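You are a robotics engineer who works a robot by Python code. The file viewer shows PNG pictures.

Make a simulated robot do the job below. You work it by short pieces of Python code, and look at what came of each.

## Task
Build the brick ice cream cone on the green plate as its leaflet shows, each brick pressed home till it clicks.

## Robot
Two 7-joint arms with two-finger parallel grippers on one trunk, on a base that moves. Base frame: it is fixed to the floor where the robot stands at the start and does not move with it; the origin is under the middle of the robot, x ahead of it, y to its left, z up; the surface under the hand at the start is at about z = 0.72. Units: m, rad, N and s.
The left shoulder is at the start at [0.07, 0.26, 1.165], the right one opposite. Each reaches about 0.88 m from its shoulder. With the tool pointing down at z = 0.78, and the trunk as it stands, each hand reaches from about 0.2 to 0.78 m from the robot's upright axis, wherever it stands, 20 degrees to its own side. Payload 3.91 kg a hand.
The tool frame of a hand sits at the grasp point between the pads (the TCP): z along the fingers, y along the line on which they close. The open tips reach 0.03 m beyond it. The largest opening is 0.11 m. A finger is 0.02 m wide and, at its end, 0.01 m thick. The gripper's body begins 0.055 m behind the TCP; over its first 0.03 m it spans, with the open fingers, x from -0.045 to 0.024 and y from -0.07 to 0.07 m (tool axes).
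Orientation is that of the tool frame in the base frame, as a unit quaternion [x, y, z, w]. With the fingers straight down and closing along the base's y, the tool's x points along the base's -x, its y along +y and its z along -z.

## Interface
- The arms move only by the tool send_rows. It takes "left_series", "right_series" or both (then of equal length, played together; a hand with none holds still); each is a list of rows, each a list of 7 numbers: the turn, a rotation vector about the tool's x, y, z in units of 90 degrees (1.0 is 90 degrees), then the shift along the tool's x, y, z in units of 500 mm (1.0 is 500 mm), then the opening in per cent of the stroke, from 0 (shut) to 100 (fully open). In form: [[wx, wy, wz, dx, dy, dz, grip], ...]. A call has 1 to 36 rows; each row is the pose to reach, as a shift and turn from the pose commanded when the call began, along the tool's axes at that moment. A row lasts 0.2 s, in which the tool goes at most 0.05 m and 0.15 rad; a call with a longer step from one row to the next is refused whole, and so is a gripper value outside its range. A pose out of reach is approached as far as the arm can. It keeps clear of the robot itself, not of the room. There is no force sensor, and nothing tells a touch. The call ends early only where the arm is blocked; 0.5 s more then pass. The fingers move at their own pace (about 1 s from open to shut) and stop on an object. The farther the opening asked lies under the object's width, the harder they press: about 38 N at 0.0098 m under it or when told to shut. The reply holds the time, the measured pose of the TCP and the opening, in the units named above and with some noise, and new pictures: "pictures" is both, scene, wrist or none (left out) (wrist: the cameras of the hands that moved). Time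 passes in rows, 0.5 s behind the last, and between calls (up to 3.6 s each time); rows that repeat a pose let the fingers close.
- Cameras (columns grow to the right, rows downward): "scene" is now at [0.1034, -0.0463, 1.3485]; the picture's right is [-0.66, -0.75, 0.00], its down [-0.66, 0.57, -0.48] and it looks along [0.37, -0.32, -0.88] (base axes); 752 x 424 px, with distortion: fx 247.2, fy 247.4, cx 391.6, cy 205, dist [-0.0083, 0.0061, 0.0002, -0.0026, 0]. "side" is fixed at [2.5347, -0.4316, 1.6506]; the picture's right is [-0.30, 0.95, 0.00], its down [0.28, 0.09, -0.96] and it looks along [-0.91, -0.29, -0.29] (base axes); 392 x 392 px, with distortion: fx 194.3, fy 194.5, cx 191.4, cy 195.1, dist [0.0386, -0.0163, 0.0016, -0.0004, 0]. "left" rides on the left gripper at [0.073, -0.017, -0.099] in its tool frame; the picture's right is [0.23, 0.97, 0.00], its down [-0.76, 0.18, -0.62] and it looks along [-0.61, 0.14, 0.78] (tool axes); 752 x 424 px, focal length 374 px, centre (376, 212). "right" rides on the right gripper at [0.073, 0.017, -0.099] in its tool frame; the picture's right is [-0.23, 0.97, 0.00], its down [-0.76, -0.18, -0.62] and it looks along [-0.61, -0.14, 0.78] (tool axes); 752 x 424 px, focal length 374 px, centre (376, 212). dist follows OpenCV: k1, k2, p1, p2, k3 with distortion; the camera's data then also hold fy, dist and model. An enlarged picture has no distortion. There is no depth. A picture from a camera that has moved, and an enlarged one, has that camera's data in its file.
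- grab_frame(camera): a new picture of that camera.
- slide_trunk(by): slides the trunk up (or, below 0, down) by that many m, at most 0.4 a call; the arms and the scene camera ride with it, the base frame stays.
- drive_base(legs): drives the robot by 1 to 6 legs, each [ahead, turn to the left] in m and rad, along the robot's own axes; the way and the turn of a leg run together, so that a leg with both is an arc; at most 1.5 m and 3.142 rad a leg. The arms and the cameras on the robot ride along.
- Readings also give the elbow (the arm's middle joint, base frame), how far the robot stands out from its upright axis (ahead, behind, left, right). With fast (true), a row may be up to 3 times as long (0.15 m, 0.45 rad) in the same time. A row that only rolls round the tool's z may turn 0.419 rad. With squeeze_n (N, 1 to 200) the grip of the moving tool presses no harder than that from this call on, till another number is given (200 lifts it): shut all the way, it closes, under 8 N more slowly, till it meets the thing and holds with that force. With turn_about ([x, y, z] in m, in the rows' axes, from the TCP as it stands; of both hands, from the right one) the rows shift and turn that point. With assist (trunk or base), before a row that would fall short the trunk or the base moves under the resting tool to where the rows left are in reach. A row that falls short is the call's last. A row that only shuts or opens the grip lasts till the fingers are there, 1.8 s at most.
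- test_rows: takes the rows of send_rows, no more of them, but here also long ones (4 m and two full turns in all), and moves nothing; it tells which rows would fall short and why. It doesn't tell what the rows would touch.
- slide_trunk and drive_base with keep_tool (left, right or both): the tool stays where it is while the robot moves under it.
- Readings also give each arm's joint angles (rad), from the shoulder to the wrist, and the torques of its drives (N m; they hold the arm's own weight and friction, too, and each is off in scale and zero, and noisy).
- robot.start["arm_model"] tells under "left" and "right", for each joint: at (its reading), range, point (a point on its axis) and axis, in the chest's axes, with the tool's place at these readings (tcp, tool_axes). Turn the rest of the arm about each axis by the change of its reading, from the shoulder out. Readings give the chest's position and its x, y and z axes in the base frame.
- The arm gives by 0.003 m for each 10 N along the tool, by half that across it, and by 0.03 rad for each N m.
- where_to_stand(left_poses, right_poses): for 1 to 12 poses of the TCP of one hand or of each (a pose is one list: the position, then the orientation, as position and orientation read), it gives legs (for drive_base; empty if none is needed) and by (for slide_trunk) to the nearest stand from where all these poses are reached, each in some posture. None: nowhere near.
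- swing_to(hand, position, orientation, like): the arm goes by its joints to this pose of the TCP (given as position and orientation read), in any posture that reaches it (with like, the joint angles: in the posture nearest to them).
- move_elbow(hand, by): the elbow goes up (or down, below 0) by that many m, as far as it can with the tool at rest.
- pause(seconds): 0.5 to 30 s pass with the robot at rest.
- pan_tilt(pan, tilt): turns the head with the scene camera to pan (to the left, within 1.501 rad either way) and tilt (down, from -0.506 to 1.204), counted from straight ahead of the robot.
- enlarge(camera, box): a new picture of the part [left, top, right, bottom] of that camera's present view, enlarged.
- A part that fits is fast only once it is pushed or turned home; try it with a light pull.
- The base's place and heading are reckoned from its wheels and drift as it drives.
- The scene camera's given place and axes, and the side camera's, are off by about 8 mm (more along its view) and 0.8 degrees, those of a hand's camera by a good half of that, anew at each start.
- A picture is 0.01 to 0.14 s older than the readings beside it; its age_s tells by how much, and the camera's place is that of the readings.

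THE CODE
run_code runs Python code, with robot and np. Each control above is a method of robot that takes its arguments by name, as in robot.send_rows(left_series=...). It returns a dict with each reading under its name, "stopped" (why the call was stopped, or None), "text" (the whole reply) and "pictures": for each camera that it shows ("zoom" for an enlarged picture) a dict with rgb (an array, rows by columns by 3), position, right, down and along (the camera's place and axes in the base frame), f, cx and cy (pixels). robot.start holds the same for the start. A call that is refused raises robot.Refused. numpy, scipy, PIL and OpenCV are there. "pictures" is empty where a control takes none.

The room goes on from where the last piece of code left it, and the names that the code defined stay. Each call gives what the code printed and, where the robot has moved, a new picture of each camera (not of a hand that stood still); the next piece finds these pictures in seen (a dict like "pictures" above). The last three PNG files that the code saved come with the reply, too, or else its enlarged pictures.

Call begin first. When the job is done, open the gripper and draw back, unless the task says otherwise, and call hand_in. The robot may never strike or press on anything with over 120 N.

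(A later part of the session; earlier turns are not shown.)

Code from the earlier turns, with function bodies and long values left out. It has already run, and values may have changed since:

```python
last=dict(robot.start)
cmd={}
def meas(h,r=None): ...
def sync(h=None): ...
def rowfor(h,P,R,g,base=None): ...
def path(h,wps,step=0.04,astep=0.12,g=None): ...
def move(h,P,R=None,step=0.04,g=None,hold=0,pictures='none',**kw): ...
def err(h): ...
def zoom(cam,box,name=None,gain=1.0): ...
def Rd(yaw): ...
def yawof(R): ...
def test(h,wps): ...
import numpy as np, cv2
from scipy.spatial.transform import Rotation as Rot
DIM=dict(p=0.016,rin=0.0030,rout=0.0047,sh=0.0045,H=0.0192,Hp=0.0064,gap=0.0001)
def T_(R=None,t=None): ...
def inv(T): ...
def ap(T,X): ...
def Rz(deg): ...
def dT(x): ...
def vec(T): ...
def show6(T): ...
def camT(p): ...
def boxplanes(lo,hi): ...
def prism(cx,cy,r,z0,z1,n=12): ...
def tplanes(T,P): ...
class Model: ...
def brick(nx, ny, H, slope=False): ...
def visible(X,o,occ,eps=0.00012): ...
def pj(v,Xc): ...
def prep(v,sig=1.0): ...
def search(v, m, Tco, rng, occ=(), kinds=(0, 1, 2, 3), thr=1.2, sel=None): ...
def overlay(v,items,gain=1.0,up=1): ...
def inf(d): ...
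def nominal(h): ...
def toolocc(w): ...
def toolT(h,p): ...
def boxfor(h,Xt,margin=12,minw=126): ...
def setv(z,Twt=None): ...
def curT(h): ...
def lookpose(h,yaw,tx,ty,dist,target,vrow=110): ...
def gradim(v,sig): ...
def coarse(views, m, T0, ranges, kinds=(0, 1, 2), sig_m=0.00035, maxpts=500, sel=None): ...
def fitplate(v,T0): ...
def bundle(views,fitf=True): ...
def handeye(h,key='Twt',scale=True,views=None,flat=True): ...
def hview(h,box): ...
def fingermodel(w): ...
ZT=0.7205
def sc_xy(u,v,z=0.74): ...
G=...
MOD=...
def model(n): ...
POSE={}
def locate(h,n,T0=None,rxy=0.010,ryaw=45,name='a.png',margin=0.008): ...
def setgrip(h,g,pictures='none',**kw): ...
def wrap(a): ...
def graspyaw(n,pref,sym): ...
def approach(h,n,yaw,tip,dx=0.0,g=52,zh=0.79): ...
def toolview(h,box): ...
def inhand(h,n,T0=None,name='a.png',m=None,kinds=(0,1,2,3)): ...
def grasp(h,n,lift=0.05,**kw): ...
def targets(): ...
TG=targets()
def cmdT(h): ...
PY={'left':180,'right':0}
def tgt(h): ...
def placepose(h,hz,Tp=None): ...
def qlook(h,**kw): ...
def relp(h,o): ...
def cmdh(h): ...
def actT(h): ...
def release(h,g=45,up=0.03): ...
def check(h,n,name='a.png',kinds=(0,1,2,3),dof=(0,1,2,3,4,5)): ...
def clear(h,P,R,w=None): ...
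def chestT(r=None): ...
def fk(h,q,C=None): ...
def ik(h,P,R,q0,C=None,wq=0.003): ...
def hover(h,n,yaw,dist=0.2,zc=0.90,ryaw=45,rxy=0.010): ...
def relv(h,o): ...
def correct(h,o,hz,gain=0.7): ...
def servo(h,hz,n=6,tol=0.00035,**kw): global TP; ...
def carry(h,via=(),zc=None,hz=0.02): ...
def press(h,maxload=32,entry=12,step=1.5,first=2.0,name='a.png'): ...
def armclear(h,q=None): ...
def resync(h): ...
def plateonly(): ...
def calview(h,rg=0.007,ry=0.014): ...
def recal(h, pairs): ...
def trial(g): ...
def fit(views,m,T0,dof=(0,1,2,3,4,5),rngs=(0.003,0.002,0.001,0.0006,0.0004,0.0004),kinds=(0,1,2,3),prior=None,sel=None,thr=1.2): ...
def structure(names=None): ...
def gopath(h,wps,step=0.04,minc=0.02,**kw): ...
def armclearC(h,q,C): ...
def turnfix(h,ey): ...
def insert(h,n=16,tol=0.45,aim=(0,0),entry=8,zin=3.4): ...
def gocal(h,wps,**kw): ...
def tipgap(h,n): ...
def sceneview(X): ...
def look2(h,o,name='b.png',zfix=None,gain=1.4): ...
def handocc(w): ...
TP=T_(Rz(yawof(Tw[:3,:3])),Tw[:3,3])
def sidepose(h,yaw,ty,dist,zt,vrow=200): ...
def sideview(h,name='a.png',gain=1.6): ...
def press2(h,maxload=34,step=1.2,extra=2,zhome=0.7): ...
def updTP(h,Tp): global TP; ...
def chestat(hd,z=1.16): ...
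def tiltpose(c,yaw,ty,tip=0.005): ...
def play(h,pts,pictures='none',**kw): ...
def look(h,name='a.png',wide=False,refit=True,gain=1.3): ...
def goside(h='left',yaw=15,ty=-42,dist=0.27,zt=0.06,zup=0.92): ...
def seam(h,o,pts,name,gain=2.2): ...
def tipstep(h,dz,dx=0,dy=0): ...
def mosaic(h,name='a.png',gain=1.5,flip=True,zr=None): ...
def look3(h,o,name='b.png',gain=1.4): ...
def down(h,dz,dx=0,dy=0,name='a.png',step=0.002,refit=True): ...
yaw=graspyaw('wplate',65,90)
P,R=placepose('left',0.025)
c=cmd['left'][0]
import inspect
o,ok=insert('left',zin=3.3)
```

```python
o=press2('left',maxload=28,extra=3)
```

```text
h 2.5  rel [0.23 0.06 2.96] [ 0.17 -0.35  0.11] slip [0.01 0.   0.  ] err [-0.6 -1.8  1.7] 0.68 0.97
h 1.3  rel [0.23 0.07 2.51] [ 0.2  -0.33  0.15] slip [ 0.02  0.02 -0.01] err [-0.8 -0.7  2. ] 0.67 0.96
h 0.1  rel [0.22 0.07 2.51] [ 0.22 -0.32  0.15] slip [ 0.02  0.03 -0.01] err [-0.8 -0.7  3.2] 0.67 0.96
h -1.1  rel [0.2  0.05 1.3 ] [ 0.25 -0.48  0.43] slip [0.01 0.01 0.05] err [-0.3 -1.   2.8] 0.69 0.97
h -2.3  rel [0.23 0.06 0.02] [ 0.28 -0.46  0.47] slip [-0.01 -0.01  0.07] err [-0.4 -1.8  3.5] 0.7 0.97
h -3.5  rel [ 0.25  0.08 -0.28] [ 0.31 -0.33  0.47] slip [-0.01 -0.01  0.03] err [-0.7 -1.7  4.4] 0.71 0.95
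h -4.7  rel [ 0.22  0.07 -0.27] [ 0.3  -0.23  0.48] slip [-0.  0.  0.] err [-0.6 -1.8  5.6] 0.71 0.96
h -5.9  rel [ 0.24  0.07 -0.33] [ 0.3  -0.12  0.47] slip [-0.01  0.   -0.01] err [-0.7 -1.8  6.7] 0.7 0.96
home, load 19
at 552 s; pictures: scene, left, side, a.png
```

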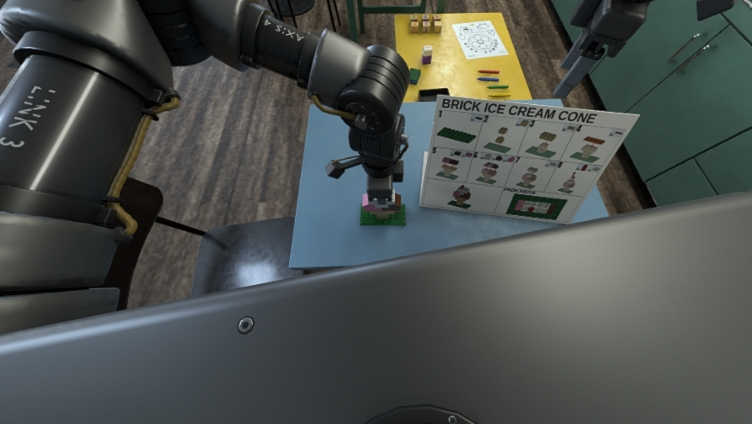

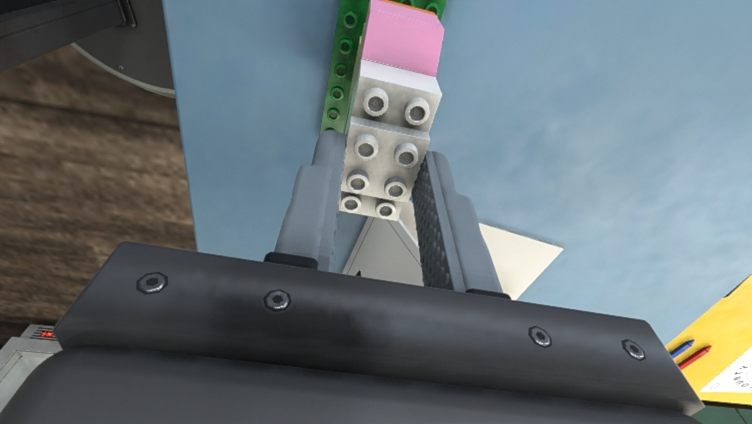

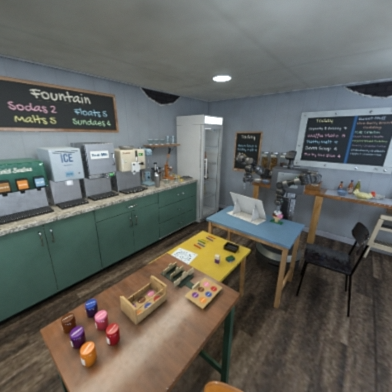

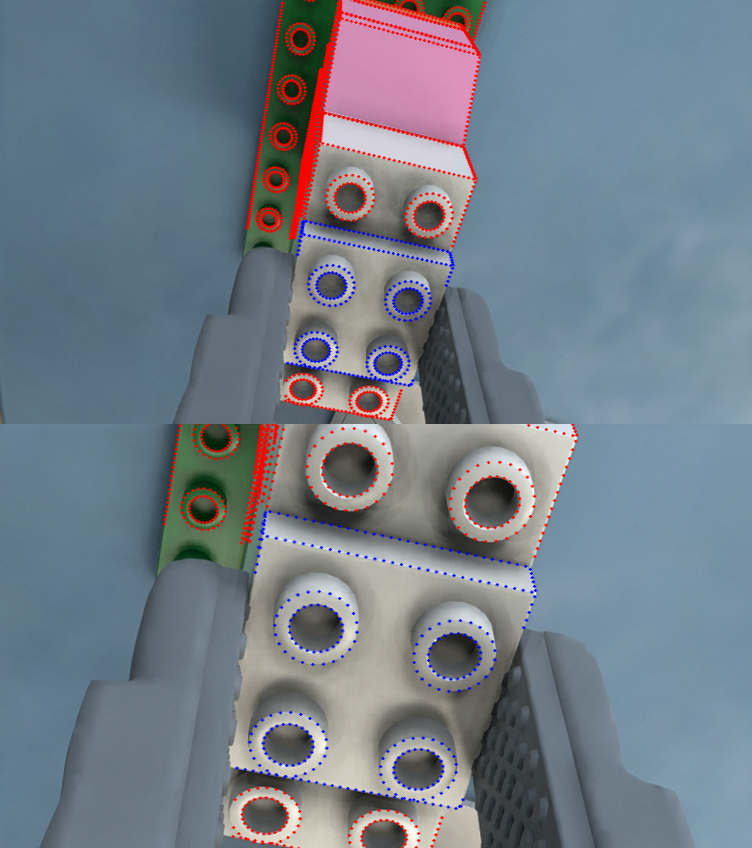

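```python
release('left',g=60,up=0.02)
o,vz,Tp=check('left','wplate')
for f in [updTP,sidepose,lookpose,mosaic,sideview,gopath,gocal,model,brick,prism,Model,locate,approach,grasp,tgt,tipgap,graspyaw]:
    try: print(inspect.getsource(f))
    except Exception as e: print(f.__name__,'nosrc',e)
```

```text
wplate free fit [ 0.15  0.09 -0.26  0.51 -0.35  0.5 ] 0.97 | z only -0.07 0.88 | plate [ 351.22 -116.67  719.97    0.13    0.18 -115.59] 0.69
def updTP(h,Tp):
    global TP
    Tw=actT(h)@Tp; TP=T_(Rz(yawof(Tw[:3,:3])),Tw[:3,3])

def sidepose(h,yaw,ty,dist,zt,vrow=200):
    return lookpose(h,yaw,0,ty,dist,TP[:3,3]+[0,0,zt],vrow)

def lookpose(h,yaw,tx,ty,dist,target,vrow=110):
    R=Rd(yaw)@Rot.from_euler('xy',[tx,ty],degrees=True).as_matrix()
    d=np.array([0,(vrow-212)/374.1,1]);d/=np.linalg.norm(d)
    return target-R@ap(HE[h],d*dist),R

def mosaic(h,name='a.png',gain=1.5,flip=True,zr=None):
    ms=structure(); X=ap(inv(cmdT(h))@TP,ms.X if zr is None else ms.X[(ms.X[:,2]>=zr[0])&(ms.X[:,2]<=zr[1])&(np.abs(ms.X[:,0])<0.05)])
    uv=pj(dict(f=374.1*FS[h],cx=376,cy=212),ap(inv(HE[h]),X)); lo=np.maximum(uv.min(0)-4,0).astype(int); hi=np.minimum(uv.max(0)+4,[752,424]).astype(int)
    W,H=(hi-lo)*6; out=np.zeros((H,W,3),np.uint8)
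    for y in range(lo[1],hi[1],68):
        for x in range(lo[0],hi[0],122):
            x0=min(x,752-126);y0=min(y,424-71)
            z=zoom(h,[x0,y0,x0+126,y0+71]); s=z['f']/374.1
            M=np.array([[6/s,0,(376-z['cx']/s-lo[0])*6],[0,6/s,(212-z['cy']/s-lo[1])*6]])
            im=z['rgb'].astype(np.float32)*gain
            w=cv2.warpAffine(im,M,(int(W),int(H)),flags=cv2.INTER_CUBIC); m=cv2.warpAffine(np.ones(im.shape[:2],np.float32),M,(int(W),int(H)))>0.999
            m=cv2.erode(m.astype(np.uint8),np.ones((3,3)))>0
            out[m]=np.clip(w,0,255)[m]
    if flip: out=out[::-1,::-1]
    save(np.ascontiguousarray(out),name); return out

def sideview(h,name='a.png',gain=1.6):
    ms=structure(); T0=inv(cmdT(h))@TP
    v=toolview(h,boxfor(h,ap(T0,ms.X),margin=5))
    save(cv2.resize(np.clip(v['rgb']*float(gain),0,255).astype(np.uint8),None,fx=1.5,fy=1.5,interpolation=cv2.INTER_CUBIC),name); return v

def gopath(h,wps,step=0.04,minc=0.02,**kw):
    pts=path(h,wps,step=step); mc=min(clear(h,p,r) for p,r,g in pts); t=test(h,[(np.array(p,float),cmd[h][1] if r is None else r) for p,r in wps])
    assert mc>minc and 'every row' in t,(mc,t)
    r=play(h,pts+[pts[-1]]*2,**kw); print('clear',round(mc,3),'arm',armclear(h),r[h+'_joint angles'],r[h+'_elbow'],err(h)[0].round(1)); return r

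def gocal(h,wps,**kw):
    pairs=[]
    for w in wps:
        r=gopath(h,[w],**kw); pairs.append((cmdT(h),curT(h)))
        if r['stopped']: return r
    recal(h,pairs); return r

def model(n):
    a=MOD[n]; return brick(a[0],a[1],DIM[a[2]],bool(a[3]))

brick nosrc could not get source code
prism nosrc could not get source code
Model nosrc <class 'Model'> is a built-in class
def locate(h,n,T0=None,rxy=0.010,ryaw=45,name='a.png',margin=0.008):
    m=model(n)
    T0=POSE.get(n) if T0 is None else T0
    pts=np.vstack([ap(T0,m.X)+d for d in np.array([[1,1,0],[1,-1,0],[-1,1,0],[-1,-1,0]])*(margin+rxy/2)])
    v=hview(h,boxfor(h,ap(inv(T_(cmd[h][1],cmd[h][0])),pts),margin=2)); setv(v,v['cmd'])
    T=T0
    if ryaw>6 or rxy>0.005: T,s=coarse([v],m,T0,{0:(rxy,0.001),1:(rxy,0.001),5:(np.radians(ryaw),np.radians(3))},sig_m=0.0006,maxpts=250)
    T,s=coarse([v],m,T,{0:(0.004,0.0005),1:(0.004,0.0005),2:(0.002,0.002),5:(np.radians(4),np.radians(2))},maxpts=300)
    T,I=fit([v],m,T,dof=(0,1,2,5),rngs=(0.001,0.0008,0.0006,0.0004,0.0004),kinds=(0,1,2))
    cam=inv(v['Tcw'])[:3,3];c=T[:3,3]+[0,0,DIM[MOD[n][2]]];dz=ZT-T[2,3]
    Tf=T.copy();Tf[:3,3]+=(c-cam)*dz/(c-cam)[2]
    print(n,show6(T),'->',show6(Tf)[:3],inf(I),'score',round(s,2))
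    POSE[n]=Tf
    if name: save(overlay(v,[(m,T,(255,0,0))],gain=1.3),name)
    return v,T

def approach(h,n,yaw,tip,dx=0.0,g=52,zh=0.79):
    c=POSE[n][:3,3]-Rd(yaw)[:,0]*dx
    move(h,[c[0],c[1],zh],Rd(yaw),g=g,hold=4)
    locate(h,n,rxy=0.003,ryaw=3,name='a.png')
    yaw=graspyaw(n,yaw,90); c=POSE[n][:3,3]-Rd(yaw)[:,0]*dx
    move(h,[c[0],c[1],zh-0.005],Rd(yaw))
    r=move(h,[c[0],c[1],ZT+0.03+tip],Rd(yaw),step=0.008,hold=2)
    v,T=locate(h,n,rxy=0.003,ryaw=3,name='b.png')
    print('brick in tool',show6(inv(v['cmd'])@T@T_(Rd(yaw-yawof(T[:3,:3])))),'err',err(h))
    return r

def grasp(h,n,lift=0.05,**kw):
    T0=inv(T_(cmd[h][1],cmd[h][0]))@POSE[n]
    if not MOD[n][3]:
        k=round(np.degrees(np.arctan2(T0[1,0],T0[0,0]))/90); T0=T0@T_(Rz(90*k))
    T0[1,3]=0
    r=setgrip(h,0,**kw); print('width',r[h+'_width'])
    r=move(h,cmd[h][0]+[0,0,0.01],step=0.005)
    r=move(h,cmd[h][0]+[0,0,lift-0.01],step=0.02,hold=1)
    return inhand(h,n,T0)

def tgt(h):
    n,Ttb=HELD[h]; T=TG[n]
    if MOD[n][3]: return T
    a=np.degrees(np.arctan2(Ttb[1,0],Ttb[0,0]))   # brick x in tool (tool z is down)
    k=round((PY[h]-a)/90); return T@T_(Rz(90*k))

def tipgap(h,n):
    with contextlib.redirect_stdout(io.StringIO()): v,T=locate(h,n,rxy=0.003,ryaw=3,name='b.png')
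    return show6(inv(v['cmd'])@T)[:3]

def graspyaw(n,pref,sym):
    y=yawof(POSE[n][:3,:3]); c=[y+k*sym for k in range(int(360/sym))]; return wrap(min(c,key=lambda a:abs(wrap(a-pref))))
at 555 s; pictures: scene, left, side, a.png
```

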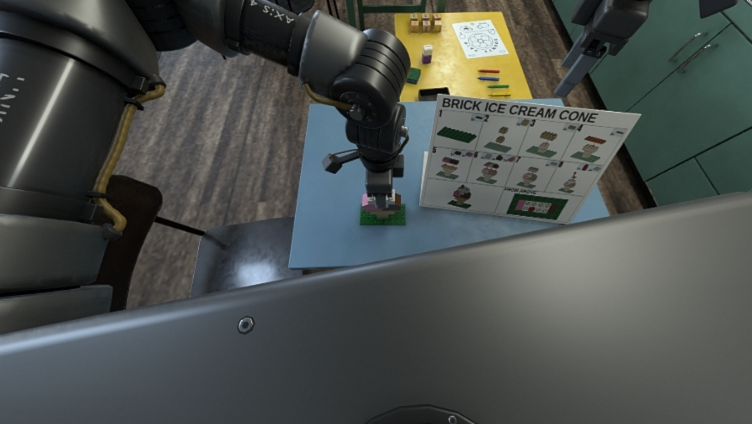

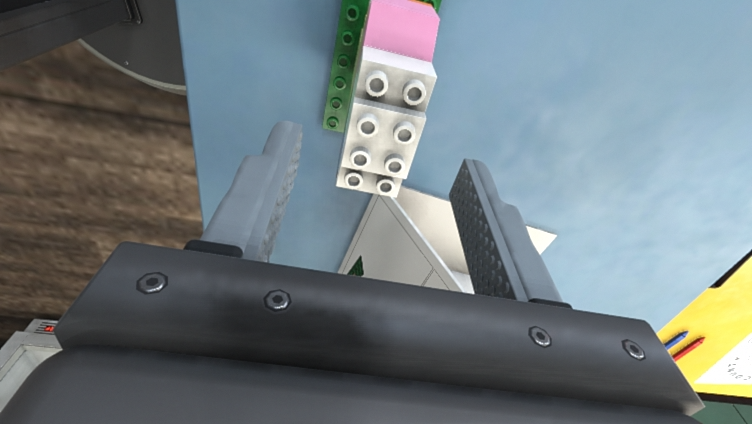

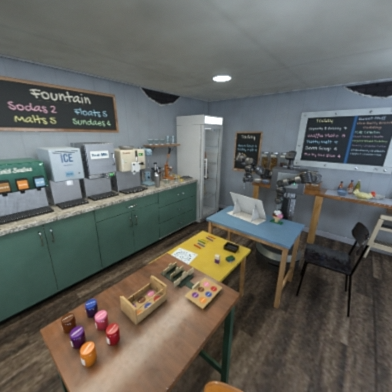

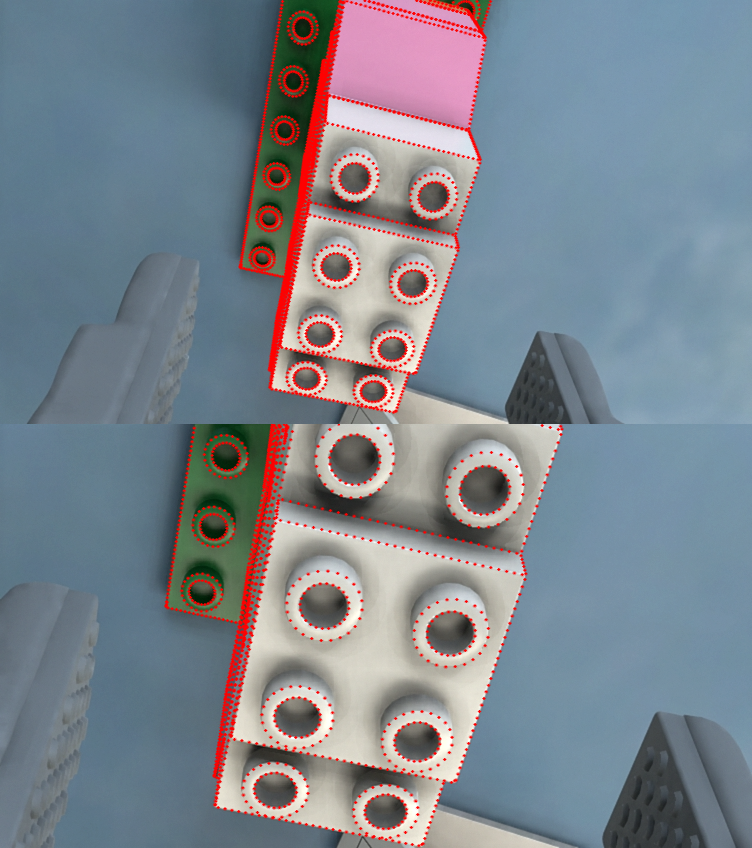

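```python
updTP('left',Tp)
move('left',cmd['left'][0]+[0,0,0.06],step=0.02)
P,R=sidepose('left',-5,-42,0.25,0.12)
print(P,cmd['left'][0])
gopath('left',[((0.5,-0.06,0.97),Rd(5)),(P+[0,0,0.04],R),(P,R)])
mosaic('left',gain=1.2,zr=(0.075,0.14));
```

```text
[ 0.4659 -0.1125  0.8652] [ 0.3505 -0.1171  0.958 ]
clear 0.107 arm 0.15 [1.628, -0.223, -2.398, 0.953, -1.0, 1.227, -0.185] [0.4596, 0.044, 1.1906] [ 0.6 -0.1 -2.1]
at 560 s; pictures: scene, left, side, a.png
```

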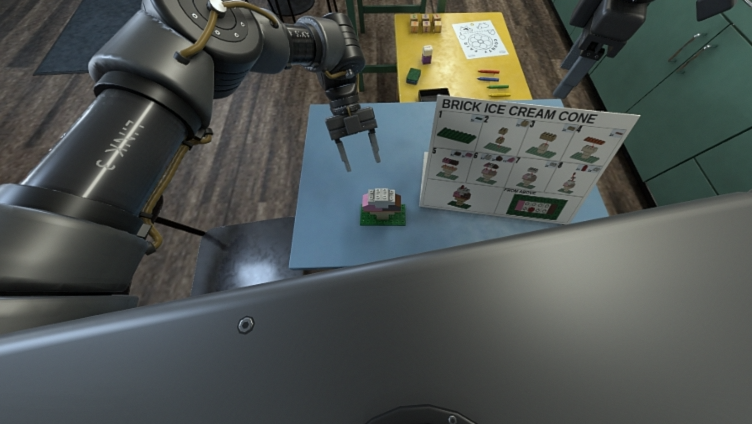

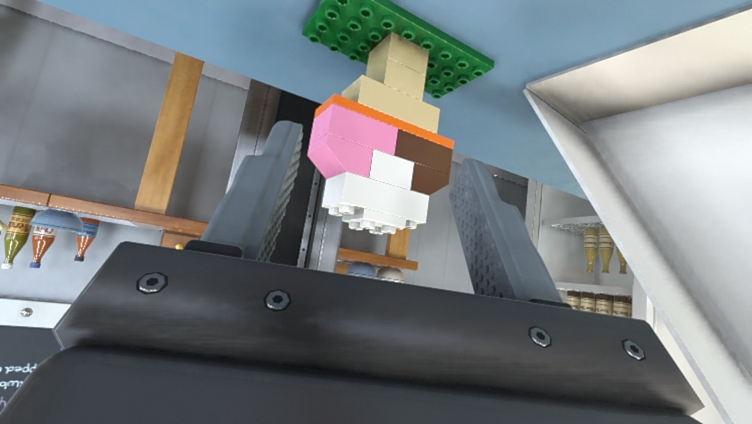

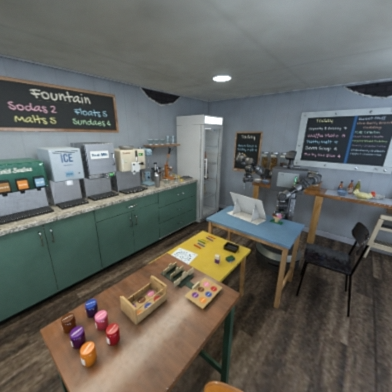

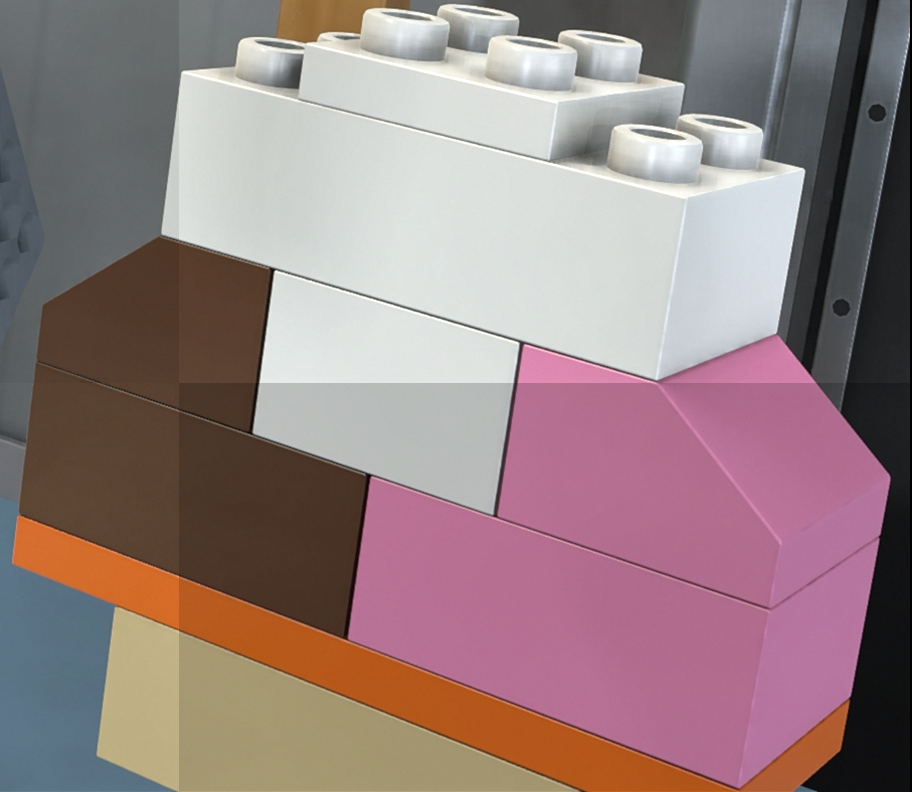

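```python
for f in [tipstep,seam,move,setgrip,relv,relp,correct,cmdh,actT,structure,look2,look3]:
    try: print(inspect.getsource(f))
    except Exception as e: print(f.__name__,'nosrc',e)
print(MOD,DIM,PY,TG['cherry'])
m=model('wplate'); print(m.__dict__.keys(), [k for k in dir(Model) if not k.startswith('_')])
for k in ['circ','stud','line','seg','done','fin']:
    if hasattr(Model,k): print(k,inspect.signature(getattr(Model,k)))
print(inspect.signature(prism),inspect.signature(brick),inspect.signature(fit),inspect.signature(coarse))
```

```text
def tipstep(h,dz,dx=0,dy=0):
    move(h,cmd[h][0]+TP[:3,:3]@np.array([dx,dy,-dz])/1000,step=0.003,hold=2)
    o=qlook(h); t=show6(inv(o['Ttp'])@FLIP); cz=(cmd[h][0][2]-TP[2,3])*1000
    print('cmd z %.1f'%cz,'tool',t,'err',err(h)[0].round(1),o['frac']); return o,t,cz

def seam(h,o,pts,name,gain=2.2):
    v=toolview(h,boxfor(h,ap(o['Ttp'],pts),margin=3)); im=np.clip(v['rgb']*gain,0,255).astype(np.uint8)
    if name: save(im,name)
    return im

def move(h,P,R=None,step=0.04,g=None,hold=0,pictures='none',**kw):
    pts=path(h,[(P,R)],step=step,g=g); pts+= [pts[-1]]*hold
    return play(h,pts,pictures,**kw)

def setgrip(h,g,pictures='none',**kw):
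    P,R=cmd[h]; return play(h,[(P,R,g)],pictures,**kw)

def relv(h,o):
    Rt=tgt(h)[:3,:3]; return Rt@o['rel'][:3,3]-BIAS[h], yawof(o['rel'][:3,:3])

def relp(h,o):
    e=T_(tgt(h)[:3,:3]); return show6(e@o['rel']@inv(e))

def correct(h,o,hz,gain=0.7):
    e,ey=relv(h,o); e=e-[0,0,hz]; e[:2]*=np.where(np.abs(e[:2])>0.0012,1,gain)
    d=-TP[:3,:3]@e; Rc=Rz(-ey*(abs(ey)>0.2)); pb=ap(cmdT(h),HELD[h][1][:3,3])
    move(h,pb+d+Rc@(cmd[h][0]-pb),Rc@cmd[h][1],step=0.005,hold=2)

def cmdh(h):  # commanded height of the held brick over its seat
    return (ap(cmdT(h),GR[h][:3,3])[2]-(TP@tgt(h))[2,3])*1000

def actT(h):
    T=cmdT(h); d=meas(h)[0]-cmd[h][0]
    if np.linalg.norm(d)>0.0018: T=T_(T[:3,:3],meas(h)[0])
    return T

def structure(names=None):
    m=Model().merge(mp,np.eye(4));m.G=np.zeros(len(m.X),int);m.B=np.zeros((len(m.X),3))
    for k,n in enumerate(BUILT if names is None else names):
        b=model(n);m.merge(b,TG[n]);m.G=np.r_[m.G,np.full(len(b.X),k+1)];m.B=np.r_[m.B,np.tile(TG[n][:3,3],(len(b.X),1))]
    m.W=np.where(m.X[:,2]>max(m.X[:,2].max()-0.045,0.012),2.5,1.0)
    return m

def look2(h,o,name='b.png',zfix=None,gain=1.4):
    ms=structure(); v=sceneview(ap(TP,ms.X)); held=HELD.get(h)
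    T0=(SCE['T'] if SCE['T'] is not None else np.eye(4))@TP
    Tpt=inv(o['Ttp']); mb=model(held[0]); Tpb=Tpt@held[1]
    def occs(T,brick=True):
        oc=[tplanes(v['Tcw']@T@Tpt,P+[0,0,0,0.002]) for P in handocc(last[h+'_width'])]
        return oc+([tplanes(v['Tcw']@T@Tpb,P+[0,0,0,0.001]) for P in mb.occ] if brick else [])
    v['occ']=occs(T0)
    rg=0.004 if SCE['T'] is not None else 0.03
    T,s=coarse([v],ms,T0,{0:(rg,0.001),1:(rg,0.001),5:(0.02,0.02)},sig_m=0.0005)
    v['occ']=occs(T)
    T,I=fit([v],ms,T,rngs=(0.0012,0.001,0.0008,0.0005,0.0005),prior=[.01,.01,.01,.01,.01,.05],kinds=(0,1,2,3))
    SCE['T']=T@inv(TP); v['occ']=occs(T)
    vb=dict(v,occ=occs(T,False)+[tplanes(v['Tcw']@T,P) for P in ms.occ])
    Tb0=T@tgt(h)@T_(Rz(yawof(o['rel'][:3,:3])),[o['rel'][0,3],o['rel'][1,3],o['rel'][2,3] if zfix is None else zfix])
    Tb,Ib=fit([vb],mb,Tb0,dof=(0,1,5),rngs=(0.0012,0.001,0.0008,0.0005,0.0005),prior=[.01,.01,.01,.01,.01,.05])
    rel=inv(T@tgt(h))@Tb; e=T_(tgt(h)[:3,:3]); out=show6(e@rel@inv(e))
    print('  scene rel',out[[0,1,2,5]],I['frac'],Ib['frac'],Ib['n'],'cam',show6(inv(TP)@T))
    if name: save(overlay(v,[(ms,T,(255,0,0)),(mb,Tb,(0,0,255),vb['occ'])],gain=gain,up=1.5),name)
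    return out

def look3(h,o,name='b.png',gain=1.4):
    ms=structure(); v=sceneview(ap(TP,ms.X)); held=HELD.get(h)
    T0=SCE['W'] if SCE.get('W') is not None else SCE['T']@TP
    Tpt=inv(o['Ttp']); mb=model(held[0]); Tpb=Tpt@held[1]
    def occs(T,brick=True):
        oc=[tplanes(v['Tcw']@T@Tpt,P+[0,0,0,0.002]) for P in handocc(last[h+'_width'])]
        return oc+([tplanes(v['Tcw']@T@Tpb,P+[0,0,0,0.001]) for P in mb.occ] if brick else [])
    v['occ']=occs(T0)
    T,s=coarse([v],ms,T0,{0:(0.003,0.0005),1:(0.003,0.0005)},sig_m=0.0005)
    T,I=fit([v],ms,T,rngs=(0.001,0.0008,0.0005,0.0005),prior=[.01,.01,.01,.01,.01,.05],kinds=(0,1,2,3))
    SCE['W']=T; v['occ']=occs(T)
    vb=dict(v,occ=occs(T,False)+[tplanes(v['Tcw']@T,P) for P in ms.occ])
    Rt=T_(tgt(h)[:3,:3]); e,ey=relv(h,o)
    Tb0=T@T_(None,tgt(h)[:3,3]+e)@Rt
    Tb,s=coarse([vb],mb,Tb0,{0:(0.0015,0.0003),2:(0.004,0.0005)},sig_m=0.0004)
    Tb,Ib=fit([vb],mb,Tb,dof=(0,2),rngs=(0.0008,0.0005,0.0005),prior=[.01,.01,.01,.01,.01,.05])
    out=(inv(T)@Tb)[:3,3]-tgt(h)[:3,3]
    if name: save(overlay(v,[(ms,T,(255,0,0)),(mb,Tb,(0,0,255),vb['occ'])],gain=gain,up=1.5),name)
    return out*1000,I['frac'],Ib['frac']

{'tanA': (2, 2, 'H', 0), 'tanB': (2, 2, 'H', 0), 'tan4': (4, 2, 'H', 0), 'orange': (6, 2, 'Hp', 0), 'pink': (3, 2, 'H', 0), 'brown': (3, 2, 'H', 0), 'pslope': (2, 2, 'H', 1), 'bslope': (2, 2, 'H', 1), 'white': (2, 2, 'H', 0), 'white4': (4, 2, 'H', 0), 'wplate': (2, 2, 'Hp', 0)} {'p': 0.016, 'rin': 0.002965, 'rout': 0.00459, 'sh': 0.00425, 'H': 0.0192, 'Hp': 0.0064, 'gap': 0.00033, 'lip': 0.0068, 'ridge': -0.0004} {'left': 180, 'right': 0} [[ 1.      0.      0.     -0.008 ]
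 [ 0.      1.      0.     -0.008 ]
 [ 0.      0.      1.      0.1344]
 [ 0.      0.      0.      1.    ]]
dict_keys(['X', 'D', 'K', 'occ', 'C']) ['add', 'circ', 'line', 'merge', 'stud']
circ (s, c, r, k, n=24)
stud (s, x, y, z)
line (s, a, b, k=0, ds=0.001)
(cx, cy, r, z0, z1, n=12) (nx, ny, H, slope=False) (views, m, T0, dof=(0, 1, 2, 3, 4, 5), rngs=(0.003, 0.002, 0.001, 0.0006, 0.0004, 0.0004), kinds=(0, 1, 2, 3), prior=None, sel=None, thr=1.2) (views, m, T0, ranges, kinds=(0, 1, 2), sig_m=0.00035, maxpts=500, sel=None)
at 560 s; pictures: none, as the robot has not moved
```

```python
h='left'
Pc=ap(TP,np.array([-0.002,0,0.178]))
gopath(h,[(P+[0,0,0.05],R),((0.47,-0.08,0.99),Rd(10)),(Pc+[0,0,0.07],Rd(yawof(TP[:3,:3])+180))])
setgrip(h,0)
move(h,Pc,step=0.015,hold=3)
o,t,cz=tipstep(h,0)
look(h);
```

```text
clear 0.108 arm 0.18 [1.915, -0.105, -1.798, 2.0, -1.192, 0.202, 1.908] [0.458, 0.0788, 1.3135] [ 0.4 -1.3 -1.4]
cmd z 178.0 tool [ -1.3    1.21 175.93  -0.33   0.1  179.87] err [ 0.1 -0.6 -0.5] 0.7
plate [ 350.89 -115.02  722.05    0.25    0.07 -115.46] 1304 0.71 0.065
at 568 s; pictures: scene, left, side, a.png
```

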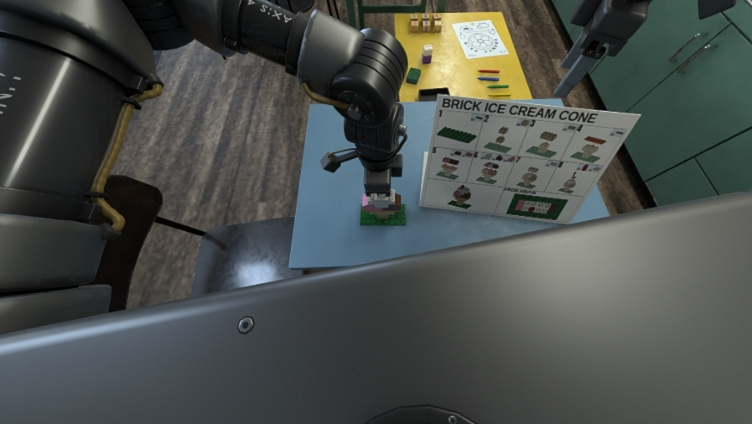

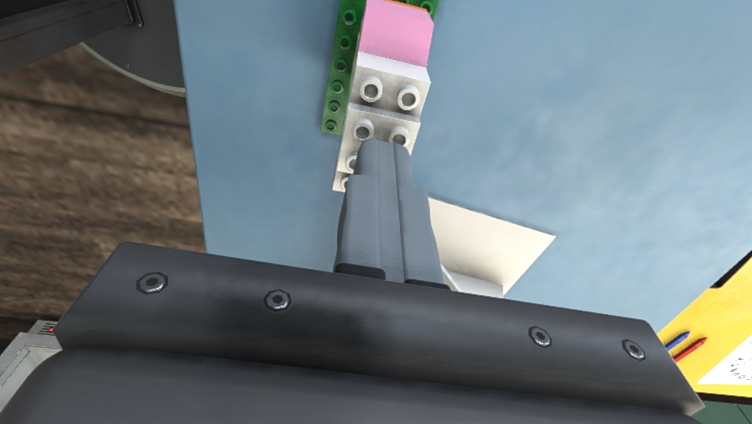

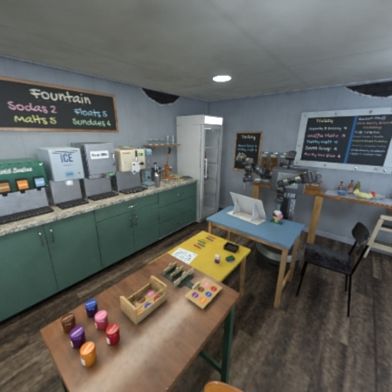

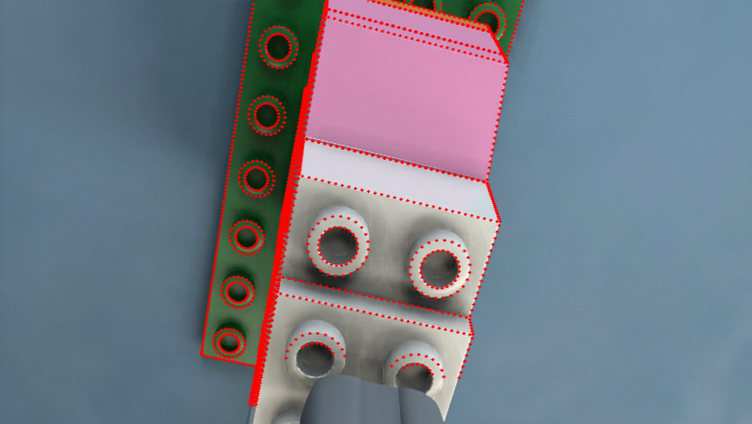

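```python
o,t,cz=tipstep(h,4,dx=-0.7,dy=-1.0)
o,t,cz=tipstep(h,3,dx=(-2-t[0])*0.5,dy=-t[1]*0.5)
for i in range(8):
    o,t,cz=tipstep(h,2)
    load=(t[2]-(cz-2.0))/0.3
    print('   load',round(load))
    if load>33 or t[2]<166.5 or abs(t[1])>2.5: break
look(h)
o,t,cz=tipstep(h,-(168.5+2-cz)-3)
```

```text
cmd z 174.0 tool [ -2.74  -0.11 172.31  -0.32   0.11 179.9 ] err [ 0.2 -0.7 -1.3] 0.69
cmd z 171.0 tool [ -2.2   -0.52 169.57  -0.29   0.11 179.9 ] err [ 0.5 -0.   1. ] 0.7
cmd z 169.0 tool [ -2.    -0.31 168.13  -0.3    0.1  179.89] err [-1.  -0.8 -0.9] 0.69
   load 4
cmd z 167.0 tool [ -1.85  -0.75 167.44  -0.29  -0.06 179.9 ] err [-0.9 -0.9  0.9] 0.7
   load 8
cmd z 165.0 tool [ -1.87  -0.76 167.46  -0.29  -0.09 179.91] err [-0.9 -1.   2.8] 0.69
   load 15
cmd z 163.0 tool [ -1.86  -0.78 167.39  -0.31  -0.15 179.89] err [-0.9 -1.   4.8] 0.69
   load 21
cmd z 161.0 tool [ -1.86  -0.8  167.36  -0.33  -0.22 179.88] err [-1.  -1.1  6.7] 0.69
   load 28
cmd z 159.0 tool [ -1.84  -0.81 167.32  -0.33  -0.27 179.9 ] err [-1.  -1.1  8.7] 0.7
   load 34
plate [ 350.14 -116.53  720.38    0.1     0.31 -115.48] 1306 0.7 0.061
cmd z 173.5 tool [ -1.57  -0.41 172.38  -0.31   0.1  179.88] err [-1.5 -0.7 -0.2] 0.7
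at 575 s; pictures: scene, left, side, a.png
```

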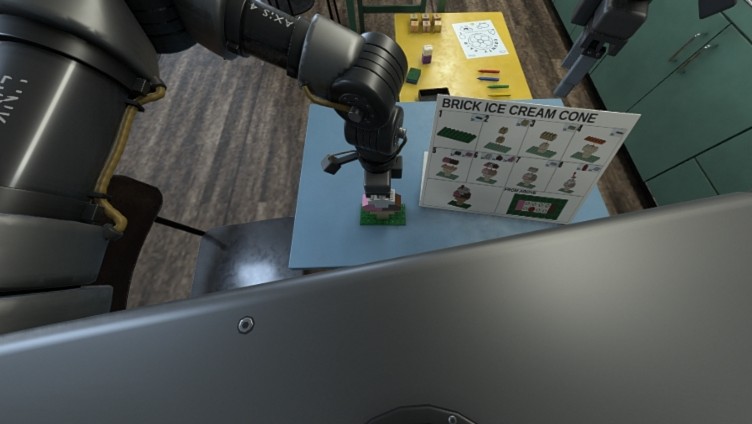

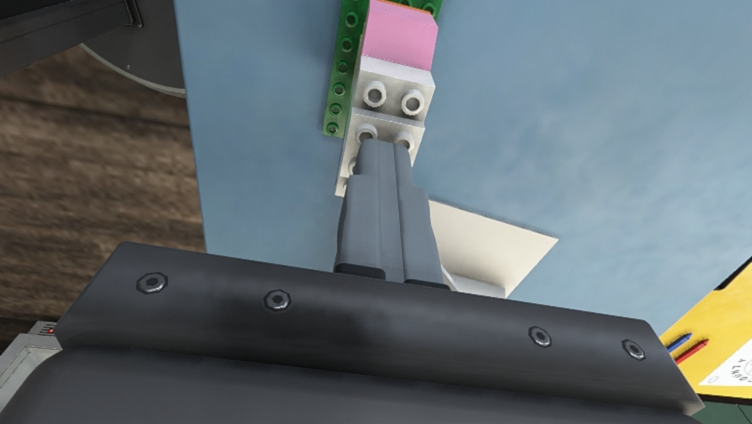

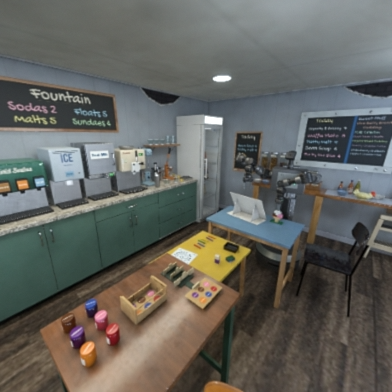

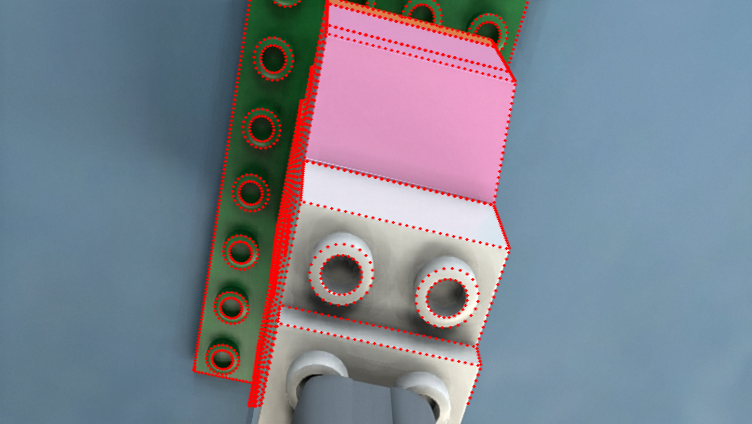

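```python
move('left',cmd['left'][0]+[0,0,0.07],step=0.02)
setgrip('left',60)
gopath('left',[((0.52,0.17,1.03),Rd(90))])
h='right'
print(cmd[h][0],yawof(cmd[h][1]),meas(h)[0],last['right_joint angles'],err(h))
for yw in [150,180,200,220,240,270]:
    wps=[((0.15,-0.5,1.10),Rd(220)),((0.03,-0.585,1.06),Rd((220+yw)/2)),((0.03,-0.585,0.9),Rd(yw)),((0.03,-0.585,0.755),Rd(yw))]
    print(yw,round(min(clear(h,p,r) for p,r,g in path(h,wps,step=0.04)),3),test(h,[(np.array(p),r) for p,r in wps])[:300])
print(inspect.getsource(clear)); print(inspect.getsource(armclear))
```

```text
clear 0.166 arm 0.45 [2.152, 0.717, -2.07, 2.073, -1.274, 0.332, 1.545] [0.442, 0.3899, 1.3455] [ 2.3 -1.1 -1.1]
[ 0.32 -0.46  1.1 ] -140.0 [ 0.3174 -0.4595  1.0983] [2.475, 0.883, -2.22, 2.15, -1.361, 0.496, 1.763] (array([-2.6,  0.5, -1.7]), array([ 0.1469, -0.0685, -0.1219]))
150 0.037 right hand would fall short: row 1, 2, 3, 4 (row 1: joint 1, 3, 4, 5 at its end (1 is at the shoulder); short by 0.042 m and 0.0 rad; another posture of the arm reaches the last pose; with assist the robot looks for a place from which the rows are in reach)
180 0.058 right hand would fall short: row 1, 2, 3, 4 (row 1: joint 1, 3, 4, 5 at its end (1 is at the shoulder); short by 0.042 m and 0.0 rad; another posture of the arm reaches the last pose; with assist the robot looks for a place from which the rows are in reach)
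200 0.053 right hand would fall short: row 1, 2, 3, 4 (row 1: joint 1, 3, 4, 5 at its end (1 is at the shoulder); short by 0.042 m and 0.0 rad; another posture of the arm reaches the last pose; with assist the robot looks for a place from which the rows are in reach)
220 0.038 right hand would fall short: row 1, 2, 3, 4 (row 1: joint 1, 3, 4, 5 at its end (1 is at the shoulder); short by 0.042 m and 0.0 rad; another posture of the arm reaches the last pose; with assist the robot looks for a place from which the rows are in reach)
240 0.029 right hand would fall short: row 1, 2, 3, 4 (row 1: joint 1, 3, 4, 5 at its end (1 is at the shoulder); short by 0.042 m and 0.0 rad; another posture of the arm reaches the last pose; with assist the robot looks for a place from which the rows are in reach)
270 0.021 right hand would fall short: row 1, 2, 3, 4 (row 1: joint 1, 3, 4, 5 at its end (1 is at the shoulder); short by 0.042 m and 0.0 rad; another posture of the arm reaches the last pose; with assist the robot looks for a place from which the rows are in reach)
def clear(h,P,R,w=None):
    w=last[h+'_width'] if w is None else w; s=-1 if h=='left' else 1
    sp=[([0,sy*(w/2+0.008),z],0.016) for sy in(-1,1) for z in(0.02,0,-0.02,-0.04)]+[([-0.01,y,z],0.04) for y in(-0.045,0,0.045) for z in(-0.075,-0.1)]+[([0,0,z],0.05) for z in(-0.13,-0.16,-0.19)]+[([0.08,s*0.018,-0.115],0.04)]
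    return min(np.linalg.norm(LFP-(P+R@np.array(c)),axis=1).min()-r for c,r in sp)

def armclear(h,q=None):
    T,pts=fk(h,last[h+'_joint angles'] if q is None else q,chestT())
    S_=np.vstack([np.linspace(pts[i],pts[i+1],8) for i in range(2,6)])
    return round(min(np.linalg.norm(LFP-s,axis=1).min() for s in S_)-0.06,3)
at 580 s; pictures: scene, left, side
```

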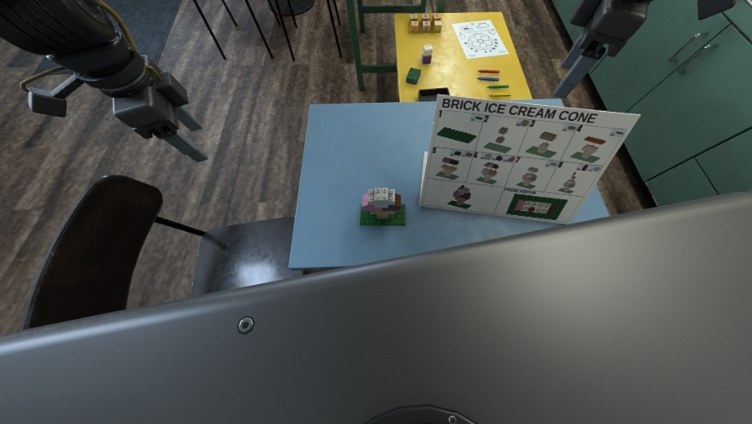

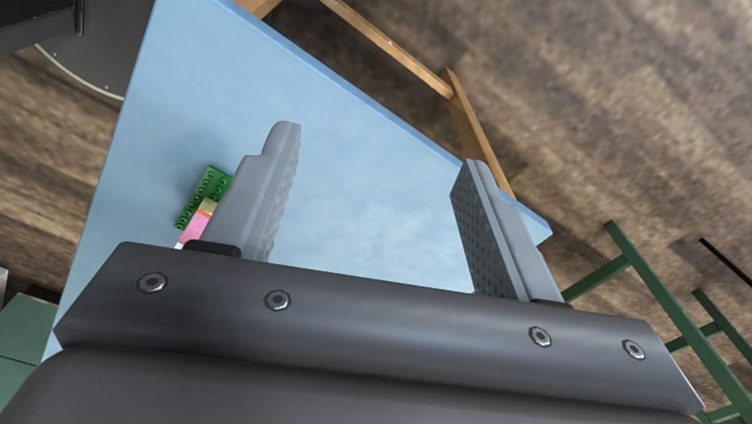

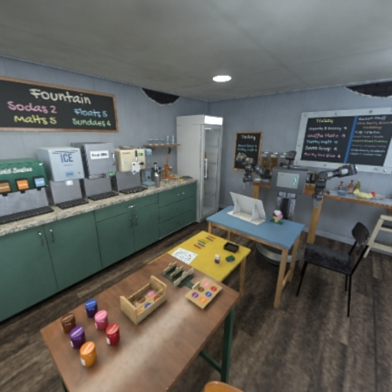

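```python
am=robot.start['arm_model']['right']
print(am if not isinstance(am,dict) else {k:v for k,v in am.items()})
print(chestT())
for yws in [(220,210,200,200,200),(220,200,180,180,180),(220,220,220,220,220),(200,180,160,160,160)]:
    wps=[(p,Rd(y)) for p,y in zip([(0.26,-0.62,1.09),(0.10,-0.68,1.07),(0.02,-0.66,0.98),(0.03,-0.585,0.86),(0.03,-0.585,0.755)],yws)]
    print(yws,round(min(clear(h,p,r) for p,r,g in path(h,wps,step=0.04)),3),test(h,[(np.array(p),r) for p,r in wps])[:300])
```

```text
{'at': [-0.32044, 2.23664, 0.20368, 2.04029, -1.09886, 0.46827, 2.3342], 'range': [[-1.15192, 2.96706], [-0.40143, 2.56563], [-2.56563, 2.56563], [0.03491, 2.51327], [-1.46608, 1.46608], [-2.00713, 2.00713], [-3.00197, 3.00197]], 'point': [[0.0698, -0.1877, 0.0001], [0.0698, -0.2601, 0.0001], [0.0919, -0.3494, 0.0667], [0.1738, -0.5538, 0.2171], [0.3753, -0.4653, 0.1369], [0.3995, -0.4907, 0.0678], [0.3995, -0.4907, 0.0128]], 'axis': [[0.0, -1.0, 0.0], [-0.9491, 0.0, 0.3149], [0.1945, -0.7864, 0.5863], [0.0505, 0.605, 0.7946], [0.6167, -0.6447, 0.4517], [0.7226, 0.6912, -0.0001], [0.0002, -0.0003, -1.0]], 'slides': [False, False, False, False, False, False, False], 'tcp': [0.3995, -0.4907, -0.1222], 'tool_axes': [[-1.0, 0.0002, -0.0002], [0.0002, 1.0, -0.0003], [0.0002, -0.0003, -1.0]]}
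[[ 0.9693  0.2459  0.0001  0.0008]
 [-0.2459  0.9693 -0.0006 -0.0007]
 [-0.0003  0.0006  1.      1.1915]
 [ 0.      0.      0.      1.    ]]
(220, 210, 200, 200, 200) 0.053 right hand would fall short: row 1, 2, 3, 4, 5 (row 1: joint 3, 5 at its end (1 is at the shoulder); short by 0.041 m and 0.0 rad; another posture of the arm reaches the last pose; with assist the robot looks for a place from which the rows are in reach)
(220, 200, 180, 180, 180) 0.058 right hand would fall short: row 1, 2, 3, 4, 5 (row 1: joint 3, 5 at its end (1 is at the shoulder); short by 0.041 m and 0.0 rad; another posture of the arm reaches the last pose; with assist the robot looks for a place from which the rows are in reach)
(220, 220, 220, 220, 220) 0.038 right hand would fall short: row 1, 2, 3, 4, 5 (row 1: joint 3, 5 at its end (1 is at the shoulder); short by 0.041 m and 0.0 rad; another posture of the arm reaches the last pose; with assist the robot looks for a place from which the rows are in reach)
(200, 180, 160, 160, 160) 0.044 right hand would fall short: row 1, 2, 3, 4, 5 (row 1: joint 3, 5 at its end (1 is at the shoulder); short by 0.041 m and 0.087 rad; another posture of the arm reaches the last pose; with assist the robot looks for a place from which the rows are in reach)
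at 580 s; pictures: scene, side
```

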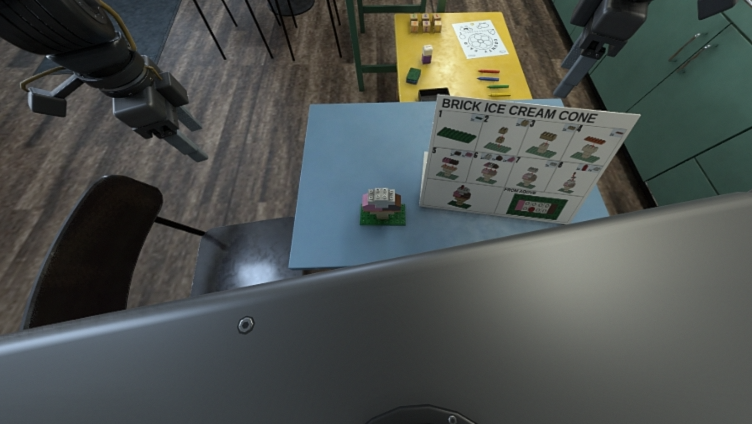

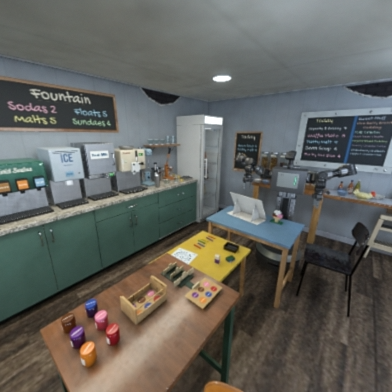

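```python
q0=np.array(last['right_joint angles']); C=chestT()
def tiltR(P,yaw,t):
    sh=ap(chestT(),np.array([0.07,-0.26,0])); d=np.array(P)[:2]-sh[:2]; d/=np.linalg.norm(d)
    return Rot.from_rotvec(np.radians(t)*np.array([d[1],-d[0],0])).as_matrix()@Rd(yaw)
def trace(wps,C=None,show=True):
    q=q0.copy(); worst=0; ac=9
    for p,r in wps:
        pass
    pts=path(h,wps,step=0.04)
    for i,(p,r,g) in enumerate(pts):
        q,e=ik(h,p,r,q,C); worst=max(worst,e)
        if show and (i%3==0 or i==len(pts)-1): print(i,p.round(2),q.round(2),round(e,3),fk(h,q,C if C is not None else chestT())[1][3].round(2))
    return worst
for yws,ts in [((220,210,200,200,200),(25,30,15,0,0)),((220,190,170,160,160),(25,30,15,0,0))]:
    wps=[(np.array(p),tiltR(p,y,t)) for p,y,t in zip([(0.28,-0.66,1.12),(0.08,-0.74,1.08),(0.0,-0.68,0.96),(0.03,-0.585,0.86),(0.03,-0.585,0.755)],yws,ts)]
    print(tiltR(wps[0][0],220,25)[:,2].round(2))
    print(yws,trace(wps),round(min(clear(h,p,r) for p,r,g in path(h,wps,step=0.04)),3),test(h,wps)[:300])
print({k:v for k,v in last.items() if k not in('pictures','text')})
```

```text
[ 0.24 -0.35 -0.91]
0 [ 0.31 -0.49  1.1 ] [ 2.52  0.93 -2.26  2.13 -1.42  0.43  1.67] 0.0 [ 0.09 -0.59  1.38]
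3 [ 0.29 -0.59  1.11] [ 2.74  1.06 -2.51  2.08 -1.46  0.2   1.42] 0.0 [ 0.02 -0.61  1.37]
6 [ 0.25 -0.67  1.11] [ 2.74  1.19 -2.56  1.94 -1.46 -0.04  1.22] 0.16 [ 0.   -0.63  1.33]
9 [ 0.15 -0.71  1.09] [ 2.65  1.36 -2.56  1.74 -1.46 -0.25  1.  ] 0.402 [-0.02 -0.64  1.26]
12 [ 0.06 -0.72  1.05] [ 2.54  1.52 -2.56  1.63 -1.46 -0.39  0.92] 0.527 [-0.05 -0.65  1.21]
15 [ 0.   -0.68  0.96] [ 1.11  2.11 -1.3   2.21 -1.31 -0.16  1.12] 0.0 [-0.22 -0.56  1.27]
18 [ 0.02 -0.61  0.88] [ 1.11  1.98 -1.53  2.28 -1.16 -0.17  1.26] 0.0 [-0.19 -0.59  1.25]
21 [ 0.03 -0.58  0.79] [ 1.05  1.81 -1.85  2.16 -0.83 -0.3   1.19] 0.0 [-0.14 -0.62  1.21]
22 [ 0.03 -0.58  0.76] [ 1.01  1.73 -1.94  2.09 -0.69 -0.33  1.16] 0.0 [-0.12 -0.63  1.2 ]
(220, 210, 200, 200, 200) 0.5274912558894485 0.053 right hand would fall short: row 1, 2, 3, 4, 5 (row 1: joint 3, 5 at its end (1 is at the shoulder); short by 0.05 m and 0.105 rad; another posture of the arm reaches the last pose; with assist the robot looks for a place from which the rows are in reach)
[ 0.24 -0.35 -0.91]
0 [ 0.31 -0.49  1.1 ] [ 2.52  0.93 -2.26  2.13 -1.42  0.43  1.67] 0.0 [ 0.09 -0.59  1.38]
3 [ 0.29 -0.59  1.11] [ 2.74  1.06 -2.51  2.08 -1.46  0.2   1.42] 0.0 [ 0.02 -0.61  1.37]
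6 [ 0.25 -0.67  1.11] [ 2.74  1.19 -2.56  1.94 -1.46 -0.05  1.28] 0.16 [ 0.   -0.63  1.32]
9 [ 0.15 -0.71  1.09] [ 2.65  1.36 -2.56  1.75 -1.46 -0.26  1.24] 0.402 [-0.02 -0.64  1.26]
12 [ 0.06 -0.72  1.05] [ 2.53  1.52 -2.56  1.63 -1.46 -0.4   1.32] 0.527 [-0.05 -0.65  1.21]
15 [ 0.   -0.68  0.96] [ 1.1   2.11 -1.3   2.21 -1.3  -0.16  1.65] 0.0 [-0.22 -0.56  1.27]
18 [ 0.02 -0.61  0.88] [ 1.1   1.98 -1.52  2.28 -1.16 -0.17  1.91] 0.0 [-0.19 -0.59  1.25]
21 [ 0.03 -0.58  0.79] [ 1.04  1.81 -1.84  2.16 -0.82 -0.3   1.89] 0.0 [-0.14 -0.62  1.21]
22 [ 0.03 -0.58  0.76] [ 1.    1.73 -1.93  2.09 -0.68 -0.33  1.86] 0.0 [-0.12 -0.63  1.2 ]
(220, 190, 170, 160, 160) 0.5272576553369019 0.044 right hand would fall short: row 1, 2, 3, 4, 5 (row 1: joint 3, 5 at its end (1 is at the shoulder); short by 0.05 m and 0.105 rad; another posture of the arm reaches the last pose; with assist the robot looks for a place from which the rows are in reach)
{'stopped': None, 'time': 580.1, 'left_position': [0.5223, 0.1689, 1.0289], 'left_orientation': [0.708, 0.706, -0.002, -0.001], 'left_width': 0.0663, 'left_joint angles': [2.152, 0.717, -2.07, 2.073, -1.274, 0.332, 1.545], 'left_joint torques': [17.68, -3.59, 6.8, -2.74, 0.12, -0.27, -0.17], 'left_elbow': [0.442, 0.3899, 1.3455], 'right_position': [0.3174, -0.4595, 1.0983], 'right_orientation': [-0.341, 0.94, 0.001, 0.001], 'right_width': 0.0656, 'right_joint angles': [2.475, 0.883, -2.22, 2.15, -1.361, 0.496, 1.763], 'right_joint torques': [14.45, -9.72, 7.68, -2.71, -0.02, -0.16, -0.07], 'right_elbow': [0.1056, -0.5831, 1.3872], "left joints allow a turn about the tool's z of": [4.538, -1.396], 'trunk travel left (down, up)': [-0.702, 0.238], 'robot x, y, heading': [0.0015, -0.0005, -0.252], 'stands out': [0.525, 0.284, 0.565, 0.616], 'chest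 position': [0.0008, -0.0007, 1.1915], 'chest axes': [[0.9693, -0.2459, -0.0003], [0.2459, 0.9693, 0.0006], [0.0001, -0.0006, 1.0]], 'head pan, tilt': [-0.202, 1.15]}
at 580 s; pictures: scene, side
```

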